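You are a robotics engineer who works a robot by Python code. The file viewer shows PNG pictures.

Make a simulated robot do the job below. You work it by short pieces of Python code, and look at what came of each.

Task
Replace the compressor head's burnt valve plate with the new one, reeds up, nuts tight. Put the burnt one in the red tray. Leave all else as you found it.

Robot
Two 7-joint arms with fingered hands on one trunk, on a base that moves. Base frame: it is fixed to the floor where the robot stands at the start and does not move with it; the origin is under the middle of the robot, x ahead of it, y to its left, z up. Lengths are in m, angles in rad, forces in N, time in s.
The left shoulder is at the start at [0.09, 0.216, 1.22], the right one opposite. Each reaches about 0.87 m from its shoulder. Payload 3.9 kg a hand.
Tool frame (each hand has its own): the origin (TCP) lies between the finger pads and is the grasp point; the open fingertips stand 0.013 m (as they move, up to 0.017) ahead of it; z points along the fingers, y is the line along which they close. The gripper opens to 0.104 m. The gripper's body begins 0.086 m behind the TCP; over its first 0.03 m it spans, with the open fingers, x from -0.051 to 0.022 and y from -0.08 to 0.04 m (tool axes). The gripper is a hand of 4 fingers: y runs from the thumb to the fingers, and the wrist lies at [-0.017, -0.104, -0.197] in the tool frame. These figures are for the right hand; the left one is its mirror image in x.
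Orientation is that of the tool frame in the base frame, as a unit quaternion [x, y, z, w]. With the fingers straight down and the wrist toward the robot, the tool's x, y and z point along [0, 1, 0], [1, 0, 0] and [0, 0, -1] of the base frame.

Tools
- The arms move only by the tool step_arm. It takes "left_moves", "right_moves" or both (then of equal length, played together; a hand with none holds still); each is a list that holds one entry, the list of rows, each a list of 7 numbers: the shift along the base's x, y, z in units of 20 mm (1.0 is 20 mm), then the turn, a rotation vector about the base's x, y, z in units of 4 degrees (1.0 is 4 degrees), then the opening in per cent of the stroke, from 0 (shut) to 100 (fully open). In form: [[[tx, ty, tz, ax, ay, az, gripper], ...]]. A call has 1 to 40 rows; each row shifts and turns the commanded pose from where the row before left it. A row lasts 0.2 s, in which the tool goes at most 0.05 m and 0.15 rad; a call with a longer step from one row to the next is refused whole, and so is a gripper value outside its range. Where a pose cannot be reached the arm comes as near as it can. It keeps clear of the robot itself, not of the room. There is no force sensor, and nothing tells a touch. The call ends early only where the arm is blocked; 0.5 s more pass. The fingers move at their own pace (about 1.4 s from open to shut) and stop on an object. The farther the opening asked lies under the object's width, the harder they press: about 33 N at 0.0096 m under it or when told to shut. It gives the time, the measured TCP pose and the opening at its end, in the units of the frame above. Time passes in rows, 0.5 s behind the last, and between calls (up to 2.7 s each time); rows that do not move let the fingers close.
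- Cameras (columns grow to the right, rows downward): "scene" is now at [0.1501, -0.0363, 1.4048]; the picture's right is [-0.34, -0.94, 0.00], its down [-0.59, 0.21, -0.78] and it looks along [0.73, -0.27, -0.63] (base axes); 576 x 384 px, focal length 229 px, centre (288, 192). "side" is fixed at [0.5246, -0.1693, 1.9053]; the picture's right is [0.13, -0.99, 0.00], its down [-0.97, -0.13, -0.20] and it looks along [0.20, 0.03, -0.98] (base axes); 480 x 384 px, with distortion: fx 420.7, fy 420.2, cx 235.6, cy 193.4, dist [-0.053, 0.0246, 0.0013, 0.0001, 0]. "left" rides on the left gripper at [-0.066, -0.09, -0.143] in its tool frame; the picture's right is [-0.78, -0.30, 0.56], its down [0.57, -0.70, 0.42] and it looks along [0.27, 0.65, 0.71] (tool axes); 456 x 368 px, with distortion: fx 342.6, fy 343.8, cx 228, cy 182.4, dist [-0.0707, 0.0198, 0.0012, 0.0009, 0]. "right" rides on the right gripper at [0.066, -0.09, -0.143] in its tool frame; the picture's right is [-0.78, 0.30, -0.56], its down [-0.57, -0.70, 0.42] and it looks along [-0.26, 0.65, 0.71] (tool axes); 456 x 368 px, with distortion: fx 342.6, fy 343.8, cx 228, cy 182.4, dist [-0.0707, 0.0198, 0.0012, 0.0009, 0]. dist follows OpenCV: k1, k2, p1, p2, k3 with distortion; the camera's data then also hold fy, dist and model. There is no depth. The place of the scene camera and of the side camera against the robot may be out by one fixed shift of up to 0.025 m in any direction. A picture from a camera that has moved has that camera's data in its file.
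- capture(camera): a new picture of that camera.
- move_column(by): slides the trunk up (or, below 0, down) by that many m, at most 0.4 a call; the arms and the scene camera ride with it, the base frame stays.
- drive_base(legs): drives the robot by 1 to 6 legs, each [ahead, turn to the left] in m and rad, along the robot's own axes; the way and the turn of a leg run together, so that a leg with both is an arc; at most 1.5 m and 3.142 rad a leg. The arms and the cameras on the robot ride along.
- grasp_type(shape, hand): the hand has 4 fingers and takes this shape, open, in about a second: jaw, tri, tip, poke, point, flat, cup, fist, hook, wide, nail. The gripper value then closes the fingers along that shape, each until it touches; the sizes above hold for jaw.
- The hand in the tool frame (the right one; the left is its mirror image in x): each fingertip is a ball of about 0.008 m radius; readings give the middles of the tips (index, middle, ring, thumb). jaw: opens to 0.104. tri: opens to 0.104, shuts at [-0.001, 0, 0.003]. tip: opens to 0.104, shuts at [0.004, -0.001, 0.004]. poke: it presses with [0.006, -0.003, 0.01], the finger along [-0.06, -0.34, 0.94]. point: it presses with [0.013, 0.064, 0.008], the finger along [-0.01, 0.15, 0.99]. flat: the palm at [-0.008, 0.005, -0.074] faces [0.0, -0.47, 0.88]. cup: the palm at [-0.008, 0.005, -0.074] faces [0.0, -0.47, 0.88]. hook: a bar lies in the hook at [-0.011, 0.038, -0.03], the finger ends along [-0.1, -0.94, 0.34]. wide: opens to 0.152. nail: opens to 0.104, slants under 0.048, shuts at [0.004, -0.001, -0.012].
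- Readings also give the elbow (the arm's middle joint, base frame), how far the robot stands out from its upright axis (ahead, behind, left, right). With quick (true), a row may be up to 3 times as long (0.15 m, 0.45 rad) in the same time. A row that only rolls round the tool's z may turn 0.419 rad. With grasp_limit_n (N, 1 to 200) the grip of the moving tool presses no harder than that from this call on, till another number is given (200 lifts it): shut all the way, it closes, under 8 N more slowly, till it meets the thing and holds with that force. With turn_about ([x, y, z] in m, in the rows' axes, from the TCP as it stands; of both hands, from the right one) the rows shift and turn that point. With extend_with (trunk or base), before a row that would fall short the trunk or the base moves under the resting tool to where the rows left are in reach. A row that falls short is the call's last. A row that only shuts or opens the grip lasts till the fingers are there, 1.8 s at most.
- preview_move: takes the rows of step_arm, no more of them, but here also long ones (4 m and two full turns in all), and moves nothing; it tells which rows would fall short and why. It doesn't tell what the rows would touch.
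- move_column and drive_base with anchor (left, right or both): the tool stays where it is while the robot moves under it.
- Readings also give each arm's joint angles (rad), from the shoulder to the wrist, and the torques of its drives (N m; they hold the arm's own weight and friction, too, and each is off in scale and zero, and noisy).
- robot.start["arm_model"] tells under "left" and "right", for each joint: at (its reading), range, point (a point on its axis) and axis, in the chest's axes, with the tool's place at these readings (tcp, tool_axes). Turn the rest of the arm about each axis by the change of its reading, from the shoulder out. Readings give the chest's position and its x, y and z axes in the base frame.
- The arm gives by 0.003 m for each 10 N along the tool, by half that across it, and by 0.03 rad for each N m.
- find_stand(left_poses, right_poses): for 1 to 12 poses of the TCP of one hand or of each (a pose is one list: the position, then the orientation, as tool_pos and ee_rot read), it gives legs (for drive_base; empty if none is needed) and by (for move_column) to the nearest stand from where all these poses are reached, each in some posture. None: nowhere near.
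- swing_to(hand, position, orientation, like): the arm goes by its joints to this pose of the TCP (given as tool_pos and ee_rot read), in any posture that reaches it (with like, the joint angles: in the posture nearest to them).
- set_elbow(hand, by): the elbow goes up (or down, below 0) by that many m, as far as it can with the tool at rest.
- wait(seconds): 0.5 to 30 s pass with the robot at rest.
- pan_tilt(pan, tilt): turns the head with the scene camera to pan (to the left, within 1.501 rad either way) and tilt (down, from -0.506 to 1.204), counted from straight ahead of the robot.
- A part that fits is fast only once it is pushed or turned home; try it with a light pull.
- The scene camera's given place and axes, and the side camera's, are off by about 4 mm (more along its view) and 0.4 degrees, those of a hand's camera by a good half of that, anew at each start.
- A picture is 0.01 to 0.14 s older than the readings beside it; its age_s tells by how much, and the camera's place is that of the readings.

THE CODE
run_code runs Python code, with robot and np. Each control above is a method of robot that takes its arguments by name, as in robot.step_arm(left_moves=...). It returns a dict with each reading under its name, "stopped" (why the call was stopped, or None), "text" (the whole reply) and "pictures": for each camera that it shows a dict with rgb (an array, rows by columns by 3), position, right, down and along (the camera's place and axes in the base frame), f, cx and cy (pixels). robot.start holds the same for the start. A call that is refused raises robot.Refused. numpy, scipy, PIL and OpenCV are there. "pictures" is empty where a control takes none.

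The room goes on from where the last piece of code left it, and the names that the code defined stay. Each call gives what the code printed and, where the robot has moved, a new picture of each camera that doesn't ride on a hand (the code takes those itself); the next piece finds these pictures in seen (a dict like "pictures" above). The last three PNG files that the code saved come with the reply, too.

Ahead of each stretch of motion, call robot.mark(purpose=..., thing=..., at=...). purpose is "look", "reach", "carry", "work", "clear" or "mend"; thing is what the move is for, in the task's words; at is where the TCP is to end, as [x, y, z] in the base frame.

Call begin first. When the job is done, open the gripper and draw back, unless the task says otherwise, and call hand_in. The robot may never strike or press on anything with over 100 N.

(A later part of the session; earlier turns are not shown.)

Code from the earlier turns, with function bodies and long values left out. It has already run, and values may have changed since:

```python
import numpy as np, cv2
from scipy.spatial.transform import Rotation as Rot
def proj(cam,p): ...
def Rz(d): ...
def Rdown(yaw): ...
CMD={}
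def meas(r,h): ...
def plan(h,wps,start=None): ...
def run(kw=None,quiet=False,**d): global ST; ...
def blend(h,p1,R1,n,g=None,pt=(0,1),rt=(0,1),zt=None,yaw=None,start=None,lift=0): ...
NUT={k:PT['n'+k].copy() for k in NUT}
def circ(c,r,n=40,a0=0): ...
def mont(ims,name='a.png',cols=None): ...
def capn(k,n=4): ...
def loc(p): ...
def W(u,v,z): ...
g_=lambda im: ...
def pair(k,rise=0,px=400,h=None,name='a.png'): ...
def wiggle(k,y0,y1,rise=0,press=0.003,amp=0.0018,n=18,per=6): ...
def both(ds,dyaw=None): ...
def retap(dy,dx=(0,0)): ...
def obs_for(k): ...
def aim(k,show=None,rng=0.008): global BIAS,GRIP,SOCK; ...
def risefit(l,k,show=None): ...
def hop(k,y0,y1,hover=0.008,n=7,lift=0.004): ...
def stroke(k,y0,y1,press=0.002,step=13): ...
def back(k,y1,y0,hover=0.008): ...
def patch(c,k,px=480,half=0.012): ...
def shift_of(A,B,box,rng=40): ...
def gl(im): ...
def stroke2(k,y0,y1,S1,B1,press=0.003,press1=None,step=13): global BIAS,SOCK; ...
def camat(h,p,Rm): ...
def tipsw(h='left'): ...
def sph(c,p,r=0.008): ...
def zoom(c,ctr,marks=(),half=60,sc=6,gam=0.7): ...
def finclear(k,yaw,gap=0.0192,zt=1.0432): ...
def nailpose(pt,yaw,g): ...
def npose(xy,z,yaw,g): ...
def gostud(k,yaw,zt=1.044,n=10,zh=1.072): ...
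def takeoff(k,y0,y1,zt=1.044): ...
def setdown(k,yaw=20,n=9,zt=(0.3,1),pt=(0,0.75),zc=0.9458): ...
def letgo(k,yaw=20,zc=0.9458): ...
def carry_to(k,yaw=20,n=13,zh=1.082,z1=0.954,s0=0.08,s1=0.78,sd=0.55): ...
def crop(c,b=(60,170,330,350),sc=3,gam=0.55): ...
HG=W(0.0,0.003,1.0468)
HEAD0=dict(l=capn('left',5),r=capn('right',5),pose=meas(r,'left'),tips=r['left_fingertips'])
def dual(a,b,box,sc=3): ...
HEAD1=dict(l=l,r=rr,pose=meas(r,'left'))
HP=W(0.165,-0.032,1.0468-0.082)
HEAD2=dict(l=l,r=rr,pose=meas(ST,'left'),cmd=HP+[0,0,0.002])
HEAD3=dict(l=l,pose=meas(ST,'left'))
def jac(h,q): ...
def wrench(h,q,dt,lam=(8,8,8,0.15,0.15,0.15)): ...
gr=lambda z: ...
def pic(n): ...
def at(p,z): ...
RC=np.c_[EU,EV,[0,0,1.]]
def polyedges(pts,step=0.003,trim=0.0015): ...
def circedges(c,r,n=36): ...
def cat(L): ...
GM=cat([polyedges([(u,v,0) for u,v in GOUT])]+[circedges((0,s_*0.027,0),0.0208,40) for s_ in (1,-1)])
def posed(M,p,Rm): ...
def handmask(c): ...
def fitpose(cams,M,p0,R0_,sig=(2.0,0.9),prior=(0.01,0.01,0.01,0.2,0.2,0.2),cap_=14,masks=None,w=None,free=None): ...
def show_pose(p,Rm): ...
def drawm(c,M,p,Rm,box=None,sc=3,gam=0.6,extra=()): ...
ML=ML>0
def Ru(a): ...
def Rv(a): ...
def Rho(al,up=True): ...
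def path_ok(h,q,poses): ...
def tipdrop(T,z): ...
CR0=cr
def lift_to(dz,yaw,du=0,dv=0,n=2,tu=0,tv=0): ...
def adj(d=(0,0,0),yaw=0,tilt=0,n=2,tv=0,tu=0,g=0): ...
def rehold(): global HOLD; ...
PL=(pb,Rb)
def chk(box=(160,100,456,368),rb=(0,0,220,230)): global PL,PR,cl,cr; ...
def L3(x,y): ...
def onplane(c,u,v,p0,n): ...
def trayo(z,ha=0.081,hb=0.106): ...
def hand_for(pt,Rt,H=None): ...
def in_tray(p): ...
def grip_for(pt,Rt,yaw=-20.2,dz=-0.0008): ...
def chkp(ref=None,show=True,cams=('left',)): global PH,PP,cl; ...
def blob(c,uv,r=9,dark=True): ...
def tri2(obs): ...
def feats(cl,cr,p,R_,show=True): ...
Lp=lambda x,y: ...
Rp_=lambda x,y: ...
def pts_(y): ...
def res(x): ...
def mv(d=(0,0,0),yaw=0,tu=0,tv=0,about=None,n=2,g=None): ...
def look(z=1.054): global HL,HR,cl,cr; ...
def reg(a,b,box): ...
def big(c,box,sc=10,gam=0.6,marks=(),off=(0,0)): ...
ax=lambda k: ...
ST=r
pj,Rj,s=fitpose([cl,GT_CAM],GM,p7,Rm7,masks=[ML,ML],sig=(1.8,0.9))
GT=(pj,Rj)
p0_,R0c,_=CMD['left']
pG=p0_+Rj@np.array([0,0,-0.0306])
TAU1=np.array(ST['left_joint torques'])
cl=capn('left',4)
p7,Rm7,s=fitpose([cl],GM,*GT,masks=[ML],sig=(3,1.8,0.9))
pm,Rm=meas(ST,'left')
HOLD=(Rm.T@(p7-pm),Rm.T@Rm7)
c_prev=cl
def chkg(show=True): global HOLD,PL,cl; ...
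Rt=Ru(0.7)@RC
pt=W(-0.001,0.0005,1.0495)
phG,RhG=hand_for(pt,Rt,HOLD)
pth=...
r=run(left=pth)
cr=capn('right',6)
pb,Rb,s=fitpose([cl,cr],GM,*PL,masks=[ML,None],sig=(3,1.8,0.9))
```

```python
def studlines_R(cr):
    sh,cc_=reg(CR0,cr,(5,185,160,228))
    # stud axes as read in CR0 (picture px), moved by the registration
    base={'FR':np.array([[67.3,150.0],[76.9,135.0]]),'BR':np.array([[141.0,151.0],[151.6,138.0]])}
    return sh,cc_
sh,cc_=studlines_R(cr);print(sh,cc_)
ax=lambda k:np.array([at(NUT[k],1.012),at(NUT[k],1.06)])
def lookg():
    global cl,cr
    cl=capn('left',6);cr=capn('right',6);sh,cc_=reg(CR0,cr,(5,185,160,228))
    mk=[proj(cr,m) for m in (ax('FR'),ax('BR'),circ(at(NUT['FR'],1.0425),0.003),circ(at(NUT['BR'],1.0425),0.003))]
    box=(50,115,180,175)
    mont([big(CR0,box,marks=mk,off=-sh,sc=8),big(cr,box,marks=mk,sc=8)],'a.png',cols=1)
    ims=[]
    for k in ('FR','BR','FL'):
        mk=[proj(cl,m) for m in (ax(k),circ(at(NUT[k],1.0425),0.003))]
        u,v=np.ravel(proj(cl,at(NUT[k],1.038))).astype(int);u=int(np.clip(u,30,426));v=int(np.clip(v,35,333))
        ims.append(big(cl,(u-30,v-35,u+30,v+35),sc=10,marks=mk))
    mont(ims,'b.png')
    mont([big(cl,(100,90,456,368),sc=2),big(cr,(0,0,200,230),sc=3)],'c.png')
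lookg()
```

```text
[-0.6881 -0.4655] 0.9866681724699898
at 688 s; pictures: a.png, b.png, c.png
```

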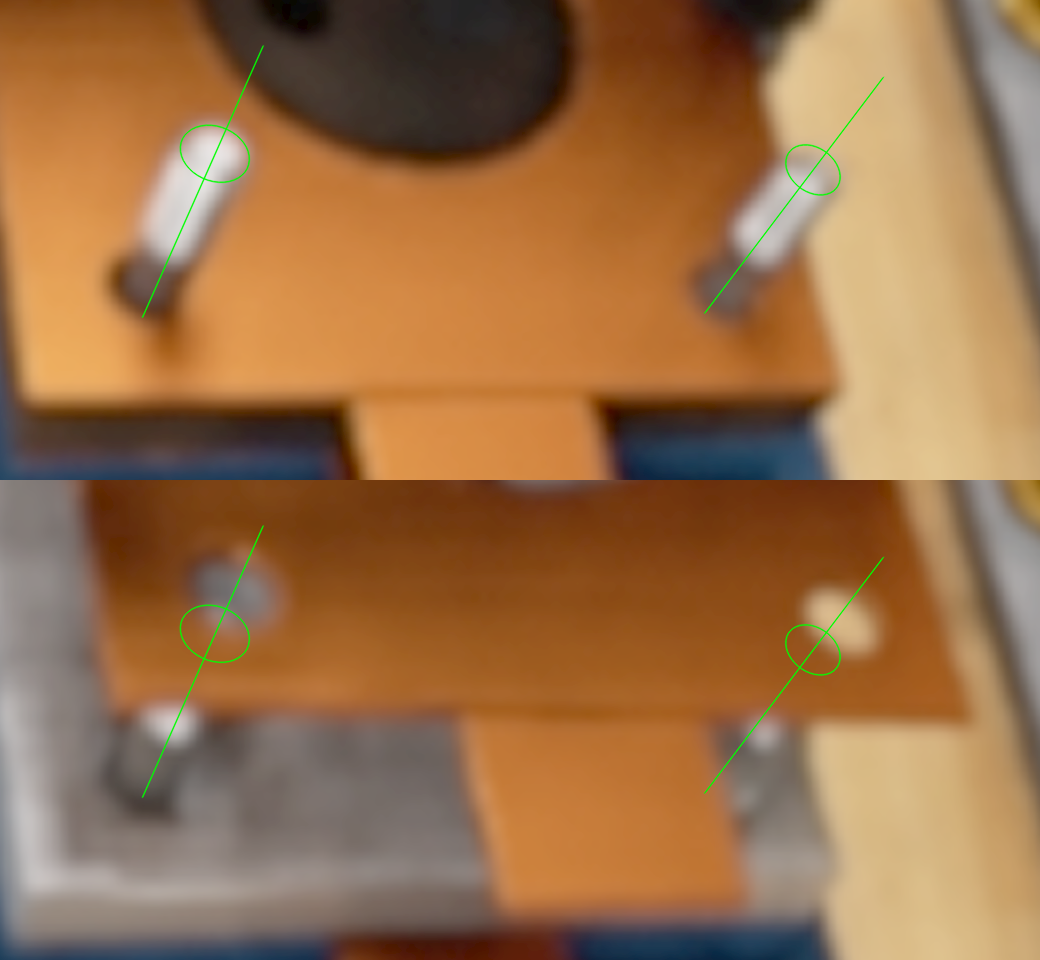

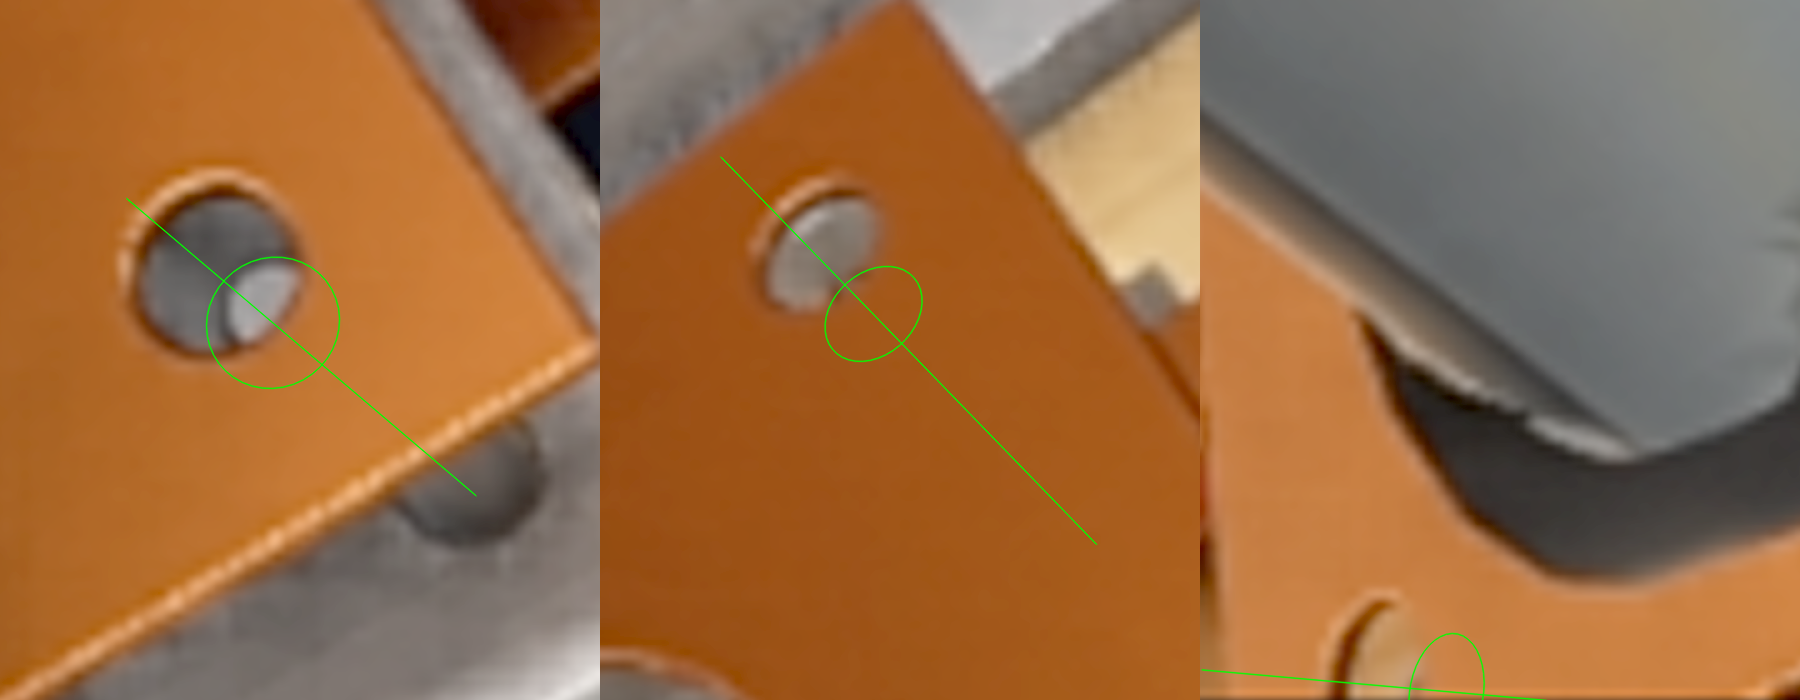

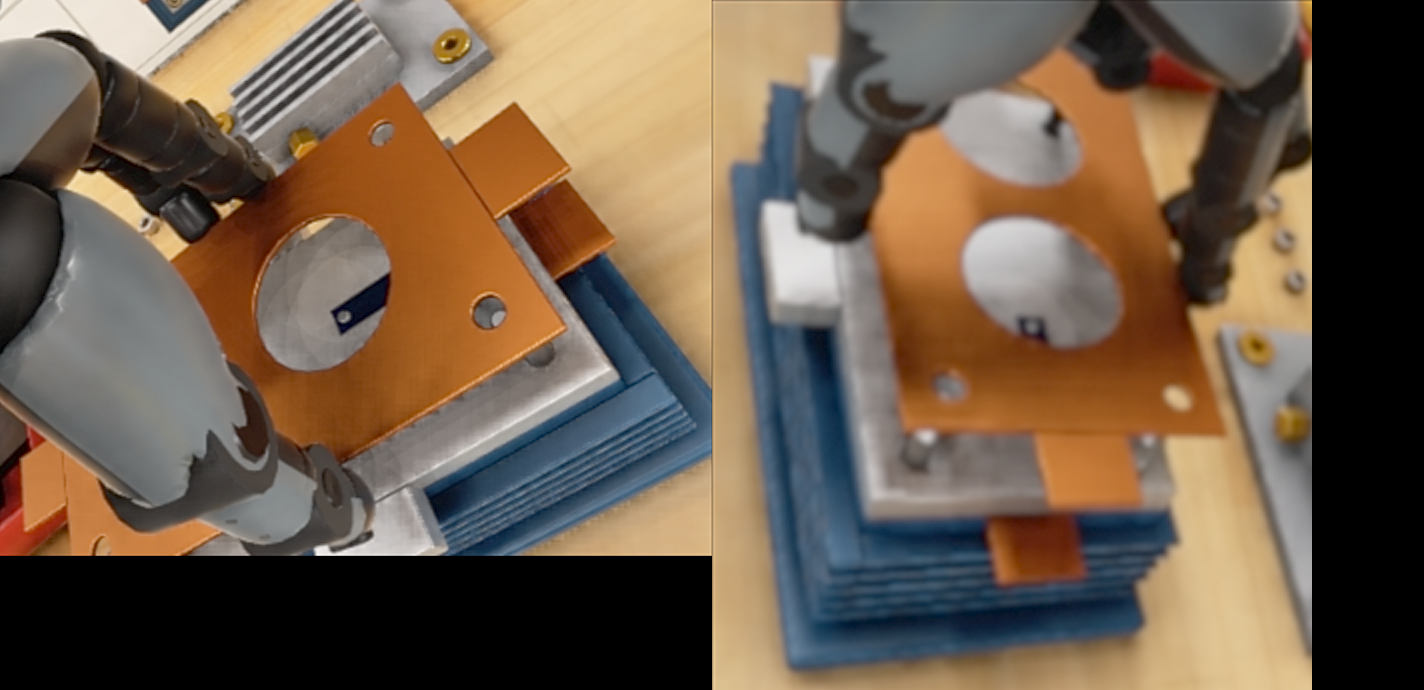

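```python
TAU1=np.array(ST['left_joint torques']);c_prev=cl
r=run(left=mv((0,0,-11),yaw=0.25,about=W(0,-0.062,1.048),n=4))
print(wrench('left',r['left_joint angles'],np.array(r['left_joint torques'])-TAU1)[0])
chkg(show=False);cr=capn('right',3)
mont([big(cl,(60,90,456,368),sc=3)],'a.png');mont([big(cr,(0,0,200,230),sc=3),dual(c_prev,cl,(100,110,420,368),sc=2)],'b.png')
```

```text
left p [ 0.6874 -0.2017  1.0389] err mm [-0.8 -1.6 -0.2] rot err deg [-0.33 -0.04 -0.11] w 0.0831 
   q [1.129, 0.209, -1.459, 1.452, 0.646, -1.834, 2.267] tau [10.66, 1.45, 4.98, 2.92, -1.28, -0.48, -0.07]
[ 1.5  -0.61 -0.51  0.11  0.11  0.05]
[[-0.0109, 0.0503, 0.0063], [0.011, 0.048, 0.0044], [0.0299, -0.0041, -0.0651], [-0.0006, -0.048, 0.0022]] 0.0831
in hand d [-1.6  2.  -0.9] [-1.99  0.24 -1.16] 16.743808669629175 (array([  -1.4,    1.3, 1036.7]), array([-1.61,  0.14, -0.58]))
at 689 s; pictures: scene, side, a.png, b.png
```

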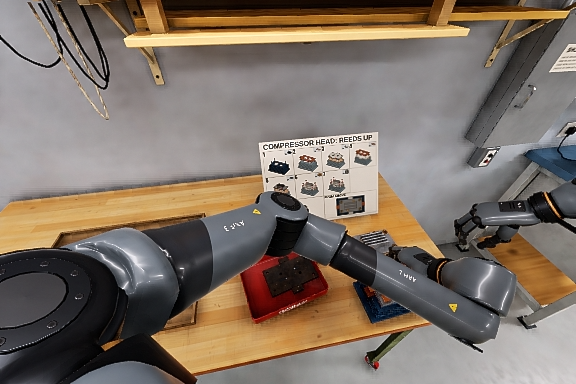

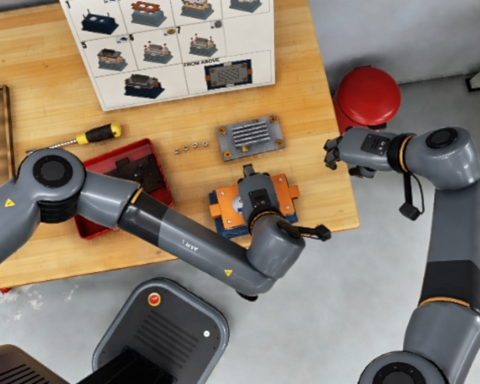

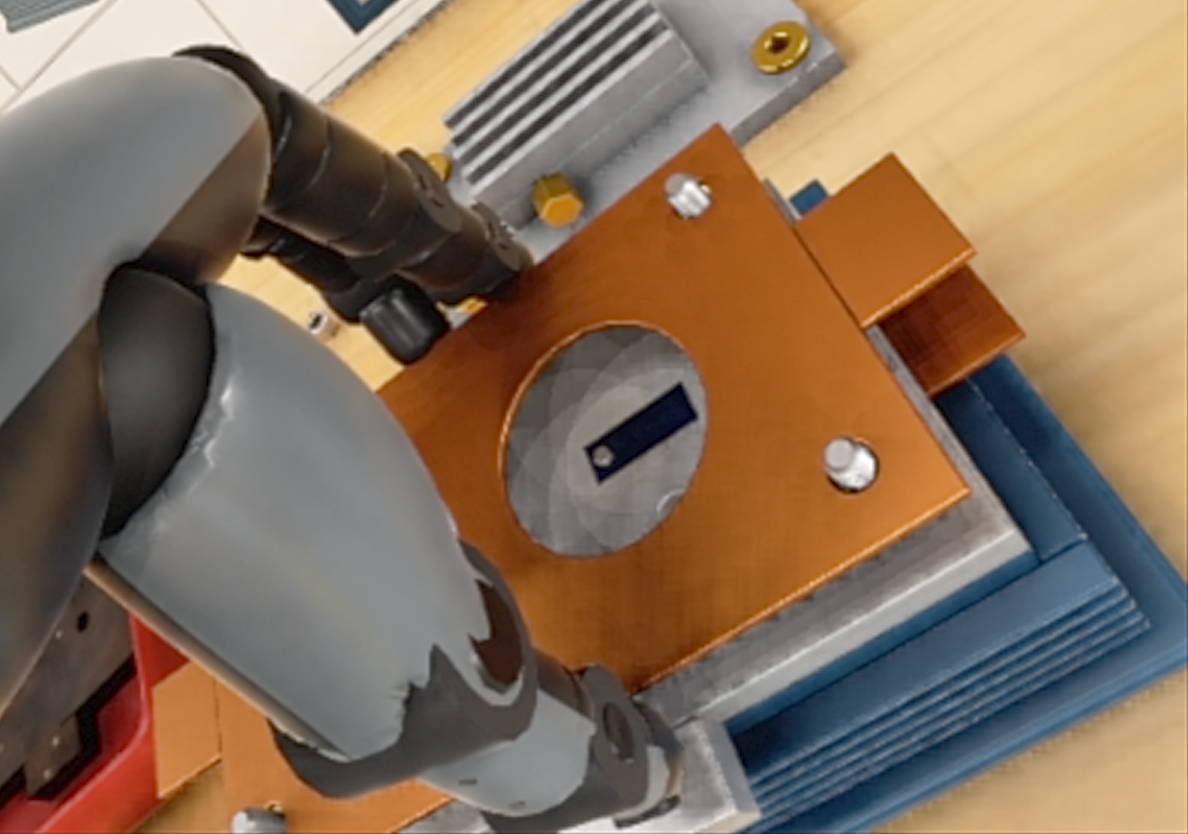

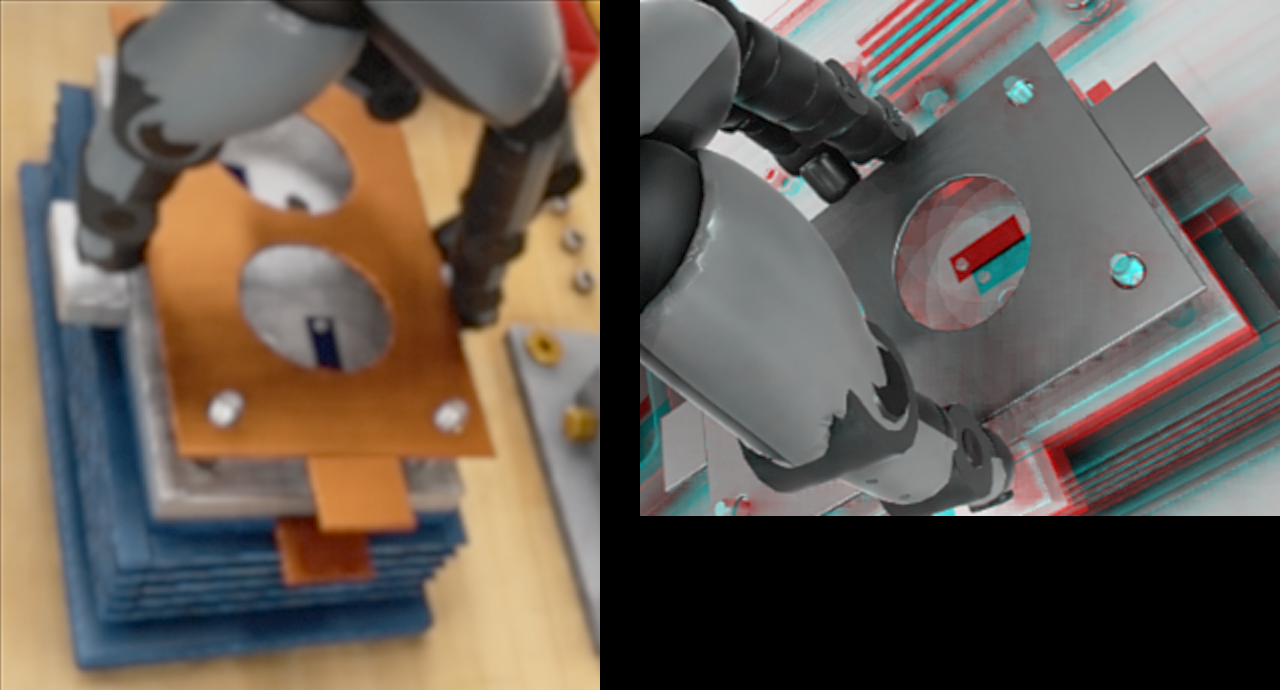

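```python
r=run(left=mv((0,0.5,-9.5),n=3))
p0_,R0c,_=CMD['left']
robot.mark(purpose='clear',thing='upper gasket',at=list(map(float,p0_+[0,0,0.04])))
r=run(dict(grasp_limit_n=200),left=[(p0_,R0c,96),(p0_+[0,0,0.003],R0c,96),(p0_+[0,0,0.02],R0c,96),(p0_+[0,0,0.038],R0c,96)])
cl=capn('left',4);cr=capn('right',4);GS_L,GS_R=cl,cr
pb,Rb,s=fitpose([cl,cr],GM,W(-0.001,0,1.0185),RC,masks=[ML,None],sig=(3,1.8,0.9));print('B',show_pose(pb,Rb),s)
sh,cc_=reg(CR0,cr,(5,185,160,228))
mont([big(cl,(100,90,456,368),sc=3)],'a.png');mont([big(cr,(0,0,200,230),sc=4),big(CR0,(0,0,200,230),sc=4,off=-sh)],'b.png')
mont([big(c,(0,0,456,368),sc=2) for c in (HEAD0,HEAD1,HEAD2,HEAD3)],'c.png',cols=2)
for c in (HEAD0,HEAD1,HEAD2,HEAD3): print(np.round(loc(c['position']),4))
print(loc(HP),loc(HG))
```

```text
left p [ 0.685  -0.2019  1.0324] err mm [-3.  -2.2  2.8] rot err deg [-0.56 -0.17 -0.21] w 0.0776 
   q [1.129, 0.204, -1.48, 1.442, 0.651, -1.813, 2.281] tau [9.87, 3.21, 3.56, 1.65, -0.84, -0.86, -0.06]
left p [ 0.6871 -0.2001  1.0671] err mm [-0.9 -0.4 -0.5] rot err deg [-0.01  0.01 -0.1 ] w 0.0975 
   q [1.157, 0.232, -1.417, 1.508, 0.674, -1.894, 2.253] tau [10.61, 1.57, 4.42, 2.68, -1.01, -0.4, -0.01]
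B (array([  -0.7,    0.2, 1019.7]), array([-0.23,  0.6 ,  0.05])) 31.28798795623649
Traceback (most recent call last):
  File "code252", line 9, in <module>
    mont([big(c,(0,0,456,368),sc=2) for c in (HEAD0,HEAD1,HEAD2,HEAD3)],'c.png',cols=2)
          ~~~^^^^^^^^^^^^^^^^^^^^^^
  File "code241", line 7, in big
    im=cv2.warpAffine(c['rgb'],M,((x1-x0)*sc,(y1-y0)*sc),flags=cv2.INTER_CUBIC);im=(255*(im/255.)**gam).astype(np.uint8)
                      ~^^^^^^^
KeyError: 'rgb'
at 695 s; pictures: scene, side, a.png, b.png
```

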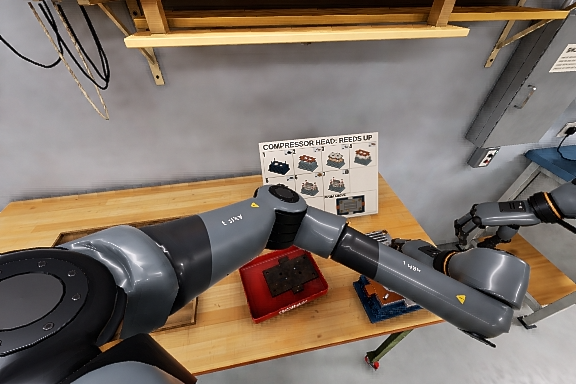

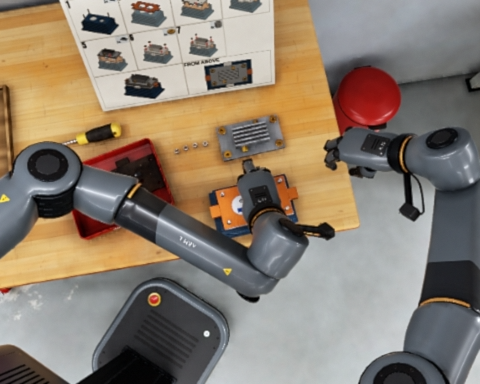

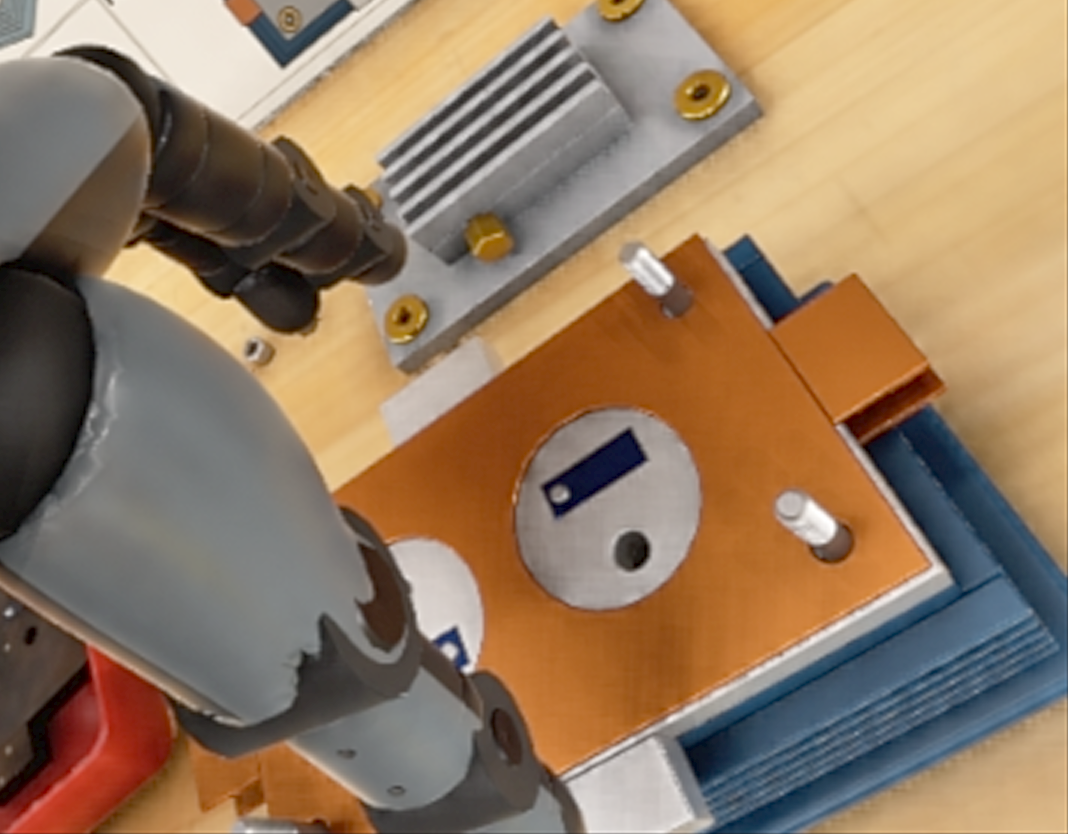

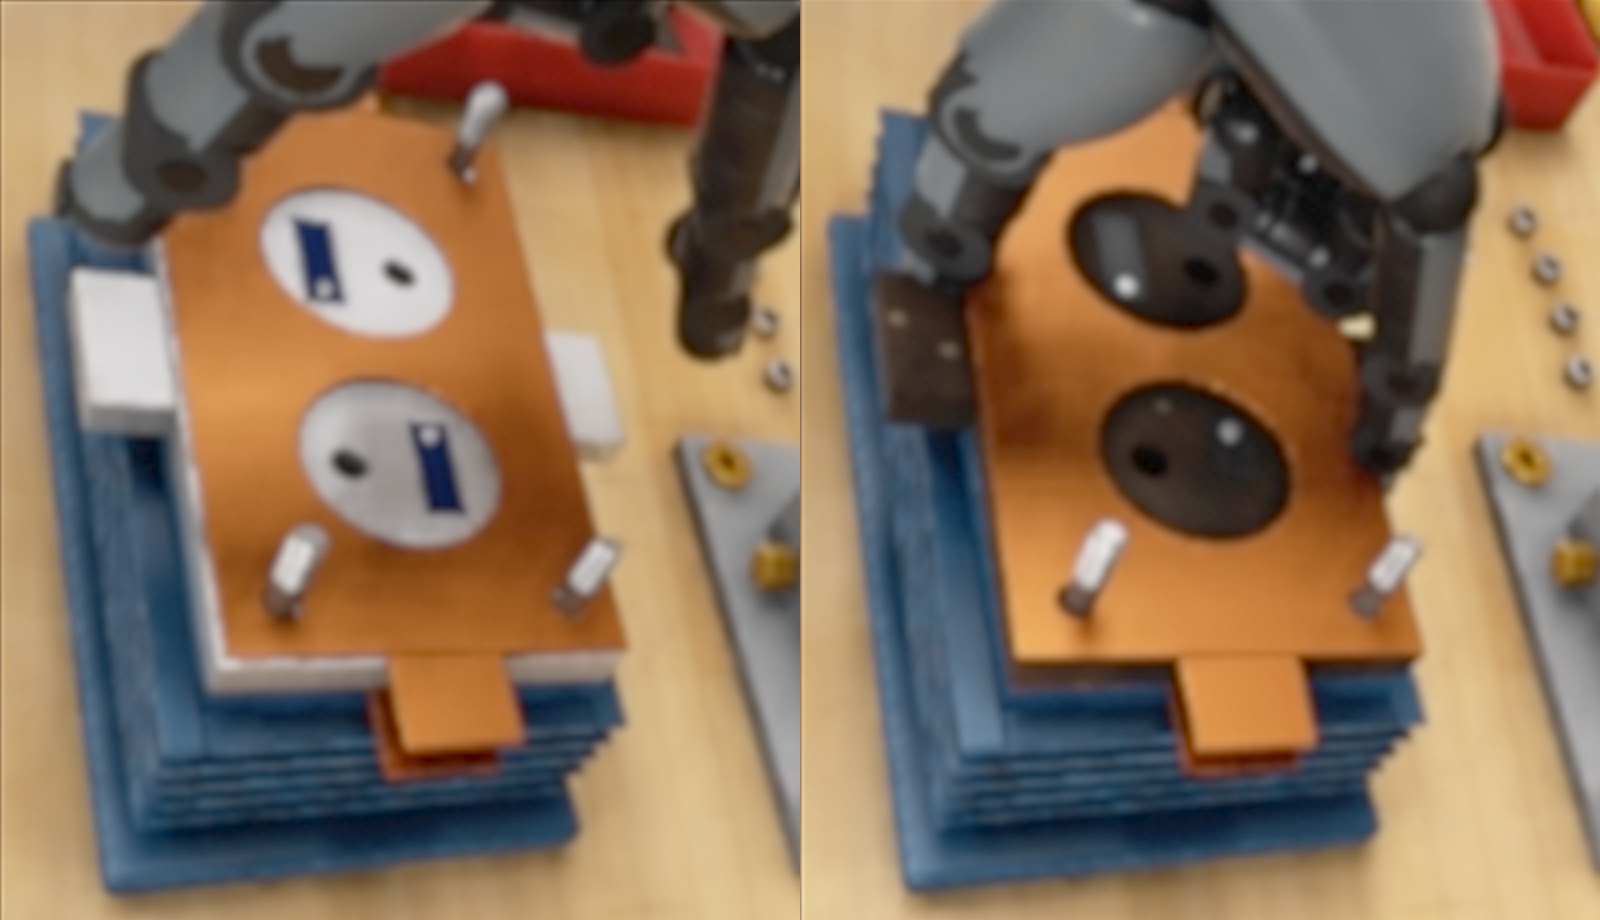

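```python
for n in ('HEAD0','HEAD1','HEAD2','HEAD3'):
    d=globals()[n];print(n,type(d),{k:(type(v).__name__ if not isinstance(v,np.ndarray) else np.round(v,4).tolist()) for k,v in d.items()})
print(loc(HP),loc(HG))
ims=[]
for n in ('HEAD0','HEAD1','HEAD2','HEAD3'):
    d=globals()[n]
    for k,v in d.items():
        if isinstance(v,dict) and 'rgb' in v and v['rgb'].shape[1]==456: ims.append(g_(v['rgb']))
mont(ims,'a.png',cols=4)
```

```text
HEAD0 <class 'dict'> {'l': 'dict', 'r': 'dict', 'pose': 'tuple', 'tips': 'list'}
HEAD1 <class 'dict'> {'l': 'dict', 'r': 'dict', 'pose': 'tuple'}
HEAD2 <class 'dict'> {'l': 'dict', 'r': 'dict', 'pose': 'tuple', 'cmd': [0.8504, -0.1638, 0.9668]}
HEAD3 <class 'dict'> {'l': 'dict', 'pose': 'tuple'}
[ 0.165  -0.032   0.9648] [0.     0.003  1.0468]
at 695 s; pictures: a.png
```

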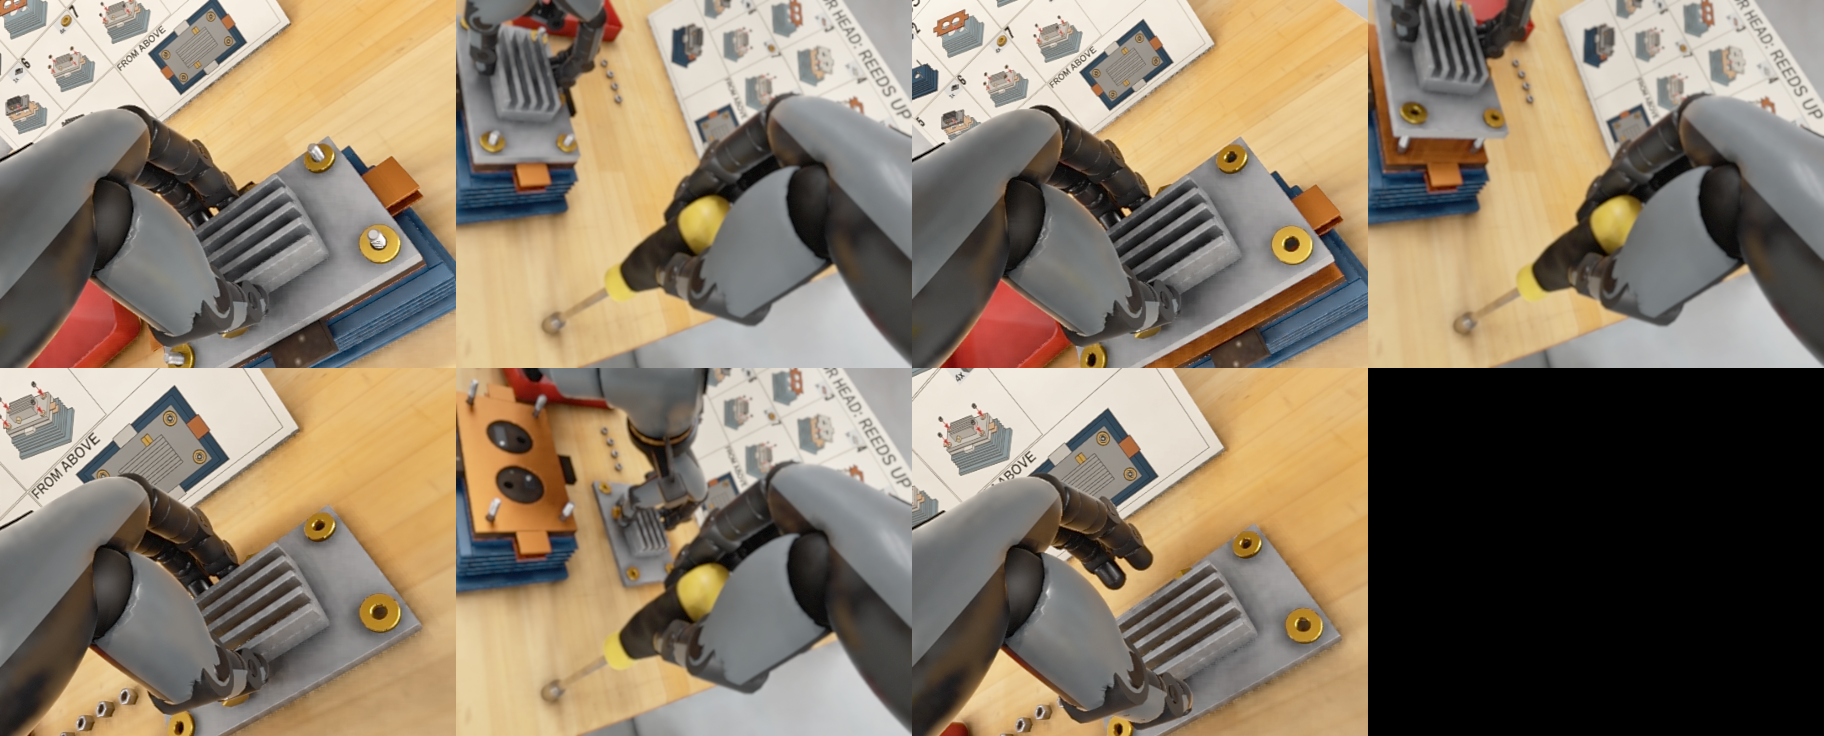

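```python
print(HEAD0['pose'][0],HEAD1['pose'][0],HEAD2['pose'][0],HEAD3['pose'][0],HEAD0['tips'])
Rh=Rdown(20.84);HT=np.array([0.8504,-0.1638,0.9682])
robot.mark(purpose='reach',thing='compressor head',at=list(map(float,HT)))
pth=blend('left',at(HT,HEAD3['pose'][0][2]),Rh,10,g=62,zt=(0.45,1),pt=(0,0.85),lift=0.004)
for p_,R_,g in pth: print(np.round(loc(p_)*1e3).astype(int),end=' ')
r=run(left=pth)
cl=capn('left',4)
print(meas(ST,'left')[0]-HEAD3['pose'][0],r['left_fingertips'])
mont([dual(HEAD3['l'],cl,(130,110,456,368),sc=4)],'a.png')
```

```text
[ 0.6835 -0.1902  1.047 ] [ 0.684  -0.1899  1.0844] [ 0.8505 -0.1637  0.9682] [ 0.8503 -0.1629  0.9911] [[-0.0091, 0.0257, 0.004], [0.0112, 0.0259, 0.0043], [0.0299, -0.0065, -0.0586], [0.0004, -0.0268, 0.003]]
[  11   -9 1069] [  29  -12 1070] [  51  -15 1071] [  76  -19 1071] [ 102  -23 1068] [ 126  -26 1055] [ 146  -29 1037] [ 161  -31 1018] [ 165  -32 1002] [165 -32 991] left p [ 0.8511 -0.1622  0.9902] err mm [ 0.7  1.6 -0.9] rot err deg [-0.  -0.   0.1] w 0.0667 
   q [1.126, 0.276, -1.468, 1.033, 0.654, -1.401, 2.0] tau [13.07, 2.52, 3.59, 1.23, -1.01, -0.3, -0.01]
[ 0.0008  0.0007 -0.0009] [[-0.011, 0.0407, 0.0032], [0.0112, 0.0392, 0.0038], [0.0296, -0.0073, -0.0541], [-0.0003, -0.0411, 0.0023]]
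at 698 s; pictures: scene, side, a.png
```

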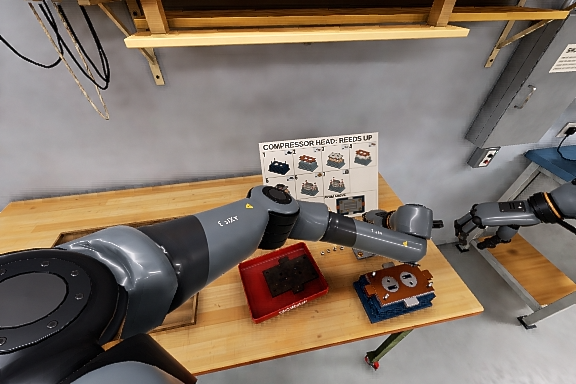

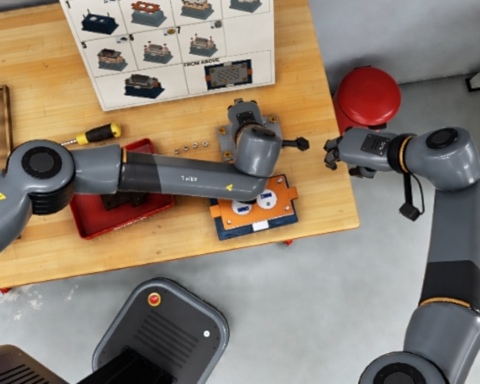

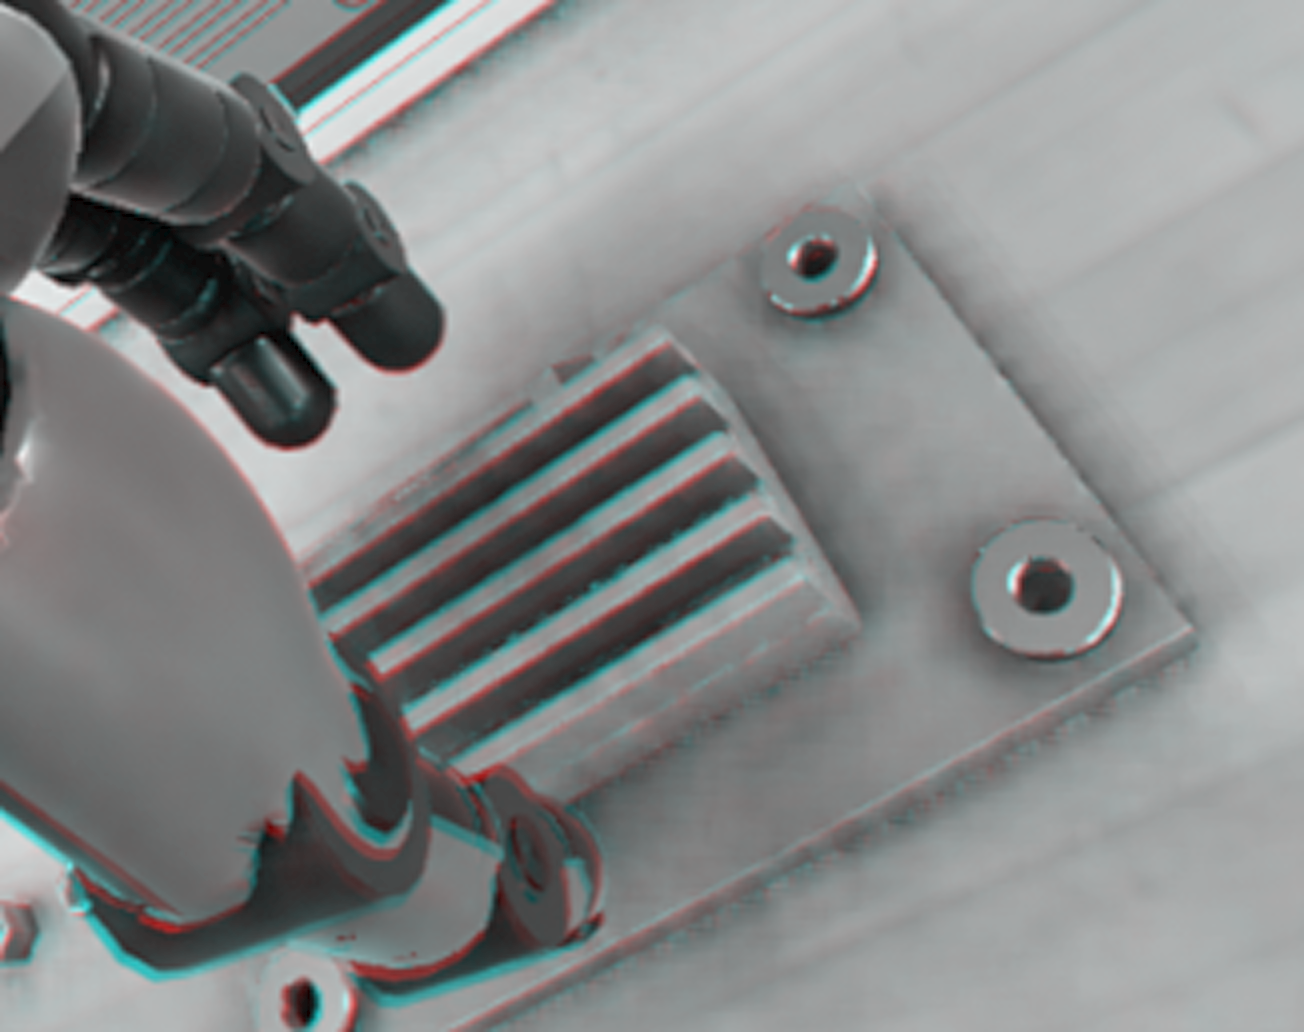

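```python
pH=HT+[-0.0003,-0.0006,0.0]
r=run(left=plan('left',[dict(p=pH+[0,0,0.008],n=2),dict(p=pH,n=2)])+[(pH,Rh,0),(pH,Rh,0),(pH,Rh,0)])
print(r['left_fingertips'],meas(ST,'left')[0]-HEAD2['pose'][0])
cl=capn('left',4);HEAD4=dict(l=cl,pose=meas(ST,'left'))
mont([dual(HEAD2['l'],cl,(130,110,456,368),sc=4)],'a.png')
```

```text
left p [ 0.8495 -0.1649  0.9676] err mm [-0.6 -0.5 -0.6] rot err deg [-0.03  0.16  0.19] w 0.0334 
   q [1.105, 0.22, -1.489, 0.939, 0.644, -1.351, 2.0] tau [12.73, 2.6, 2.76, 0.98, -1.1, -0.2, -0.04]
[[-0.0092, 0.026, 0.0041], [0.0115, 0.0258, 0.0046], [0.0299, -0.0055, -0.0624], [0.0, -0.0279, 0.0035]] [-0.001  -0.0012 -0.0006]
at 701 s; pictures: scene, side, a.png
```

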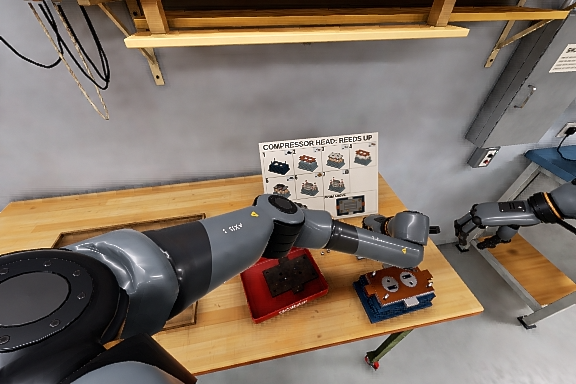

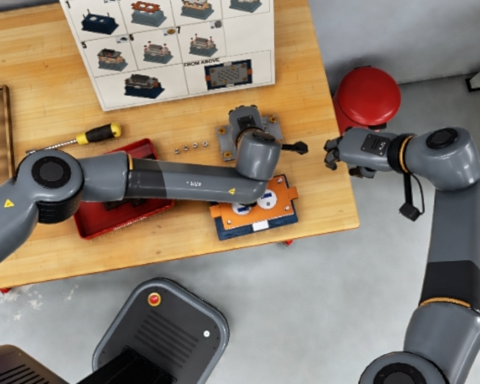

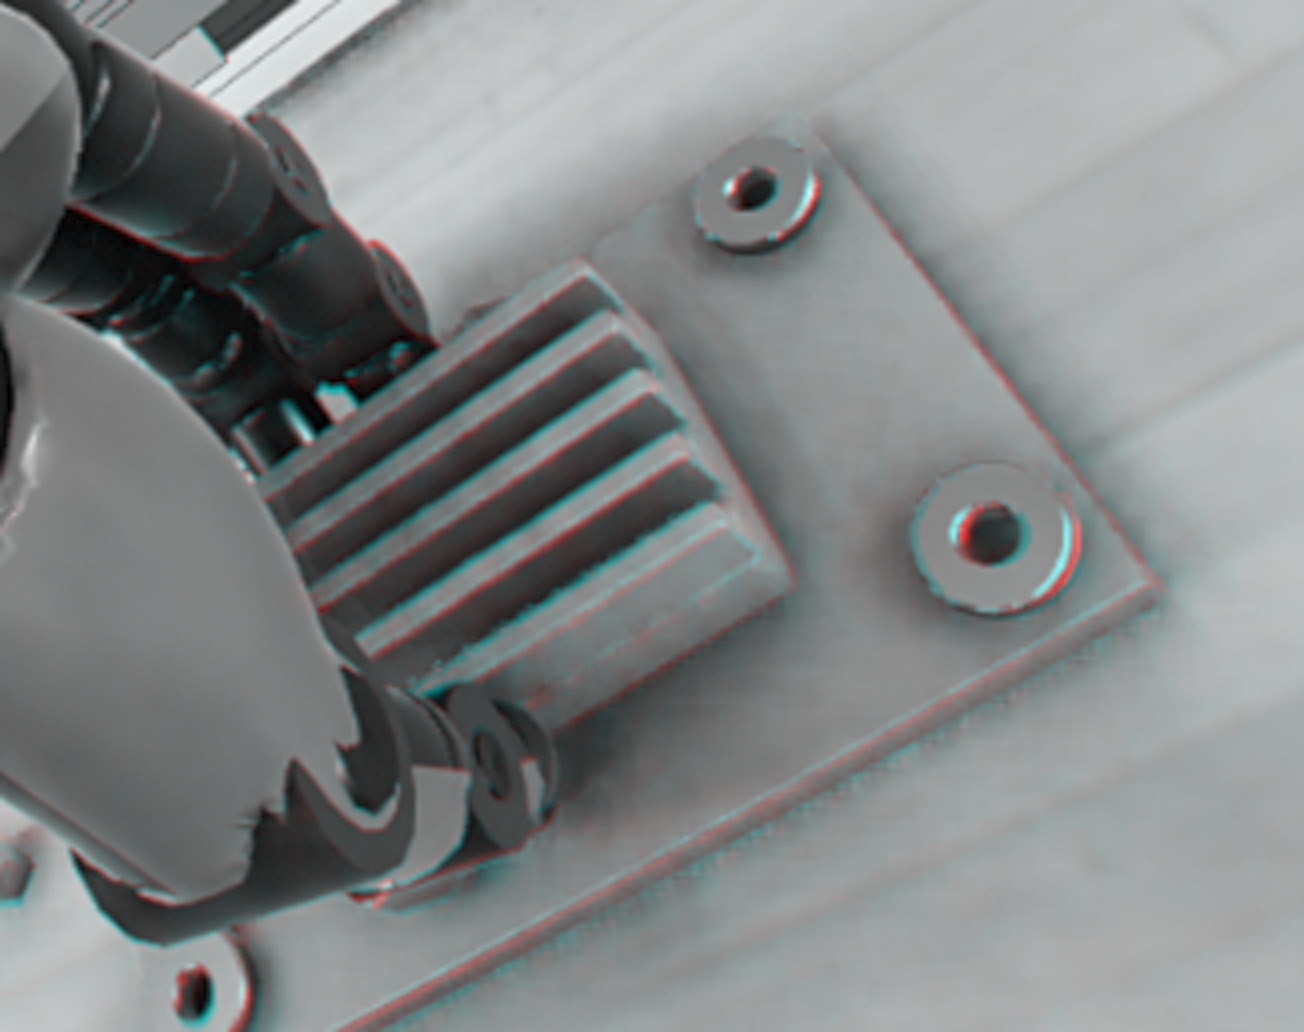

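```python
robot.mark(purpose='carry',thing='compressor head',at=list(map(float,HG)))
HH=at(HEAD1['pose'][0],1.0865)
pth=blend('left',HH,Rh,20,g=0,zt=(0,0.6),pt=(0.33,1))
pth+=[(at(HH,1.082),Rh,0),(at(HH,1.077),Rh,0)]
for p_,R_,g in pth: print(np.round(loc(p_)*1e3).astype(int),end=' ')
r=run(left=pth)
print(r['left_fingertips'])
cl=capn('left',6);cr=capn('right',6);HEAD5=dict(l=cl,r=cr,pose=meas(ST,'left'))
mont([dual(HEAD0['l'],cl,(130,110,456,368),sc=4)],'a.png')
sh,cc_=reg(CR0,cr,(5,185,160,228));print(sh,cc_)
mk=[proj(cr,m) for m in (ax('FR'),ax('BR'),circ(at(NUT['FR'],1.0425),0.003),circ(at(NUT['BR'],1.0425),0.003))]
box=(50,95,190,175)
mont([big(CR0,box,marks=mk,off=-sh,sc=7),big(cr,box,marks=mk,sc=7)],'b.png',cols=1)
ims=[]
for k in ('FR','BR','FL'):
    mk=[proj(cl,m) for m in (np.array([at(NUT[k],1.018),at(NUT[k],1.07)]),circ(at(NUT[k],1.0425),0.003))]
    u,v=np.ravel(proj(cl,at(NUT[k],1.045))).astype(int);u=int(np.clip(u,45,411));v=int(np.clip(v,45,323))
    ims.append(big(cl,(u-45,v-45,u+45,v+45),sc=7,marks=mk,gam=0.8))
mont(ims,'c.png')
```

```text
[165 -32 973] [165 -32 981] [165 -32 991] [ 165  -32 1002] [ 165  -32 1014] [ 165  -32 1027] [ 163  -32 1040] [ 155  -31 1053] [ 145  -28 1064] [ 133  -26 1074] [ 119  -23 1082] [ 103  -19 1086] [  87  -16 1086] [  71  -12 1086] [  55   -9 1086] [  40   -6 1086] [  27   -3 1086] [  15    0 1086] [   6    1 1086] [   0    3 1086] [   0    3 1082] [   0    3 1077] left p [ 0.6837 -0.1908  1.0772] err mm [-0.3 -0.9  0.2] rot err deg [0.13 0.19 0.19] w 0.0307 
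   q [1.141, 0.3, -1.395, 1.616, 0.679, -1.895, 2.285] tau [11.89, 2.38, 6.17, 3.98, -1.63, -0.6, 0.0]
[[-0.0092, 0.026, 0.0041], [0.0115, 0.0258, 0.0046], [0.0306, -0.0046, -0.064], [0.0001, -0.0272, 0.0039]]
[-0.2804 -1.2662] 0.99007723378353
at 706 s; pictures: scene, side, a.png, b.png, c.png
```

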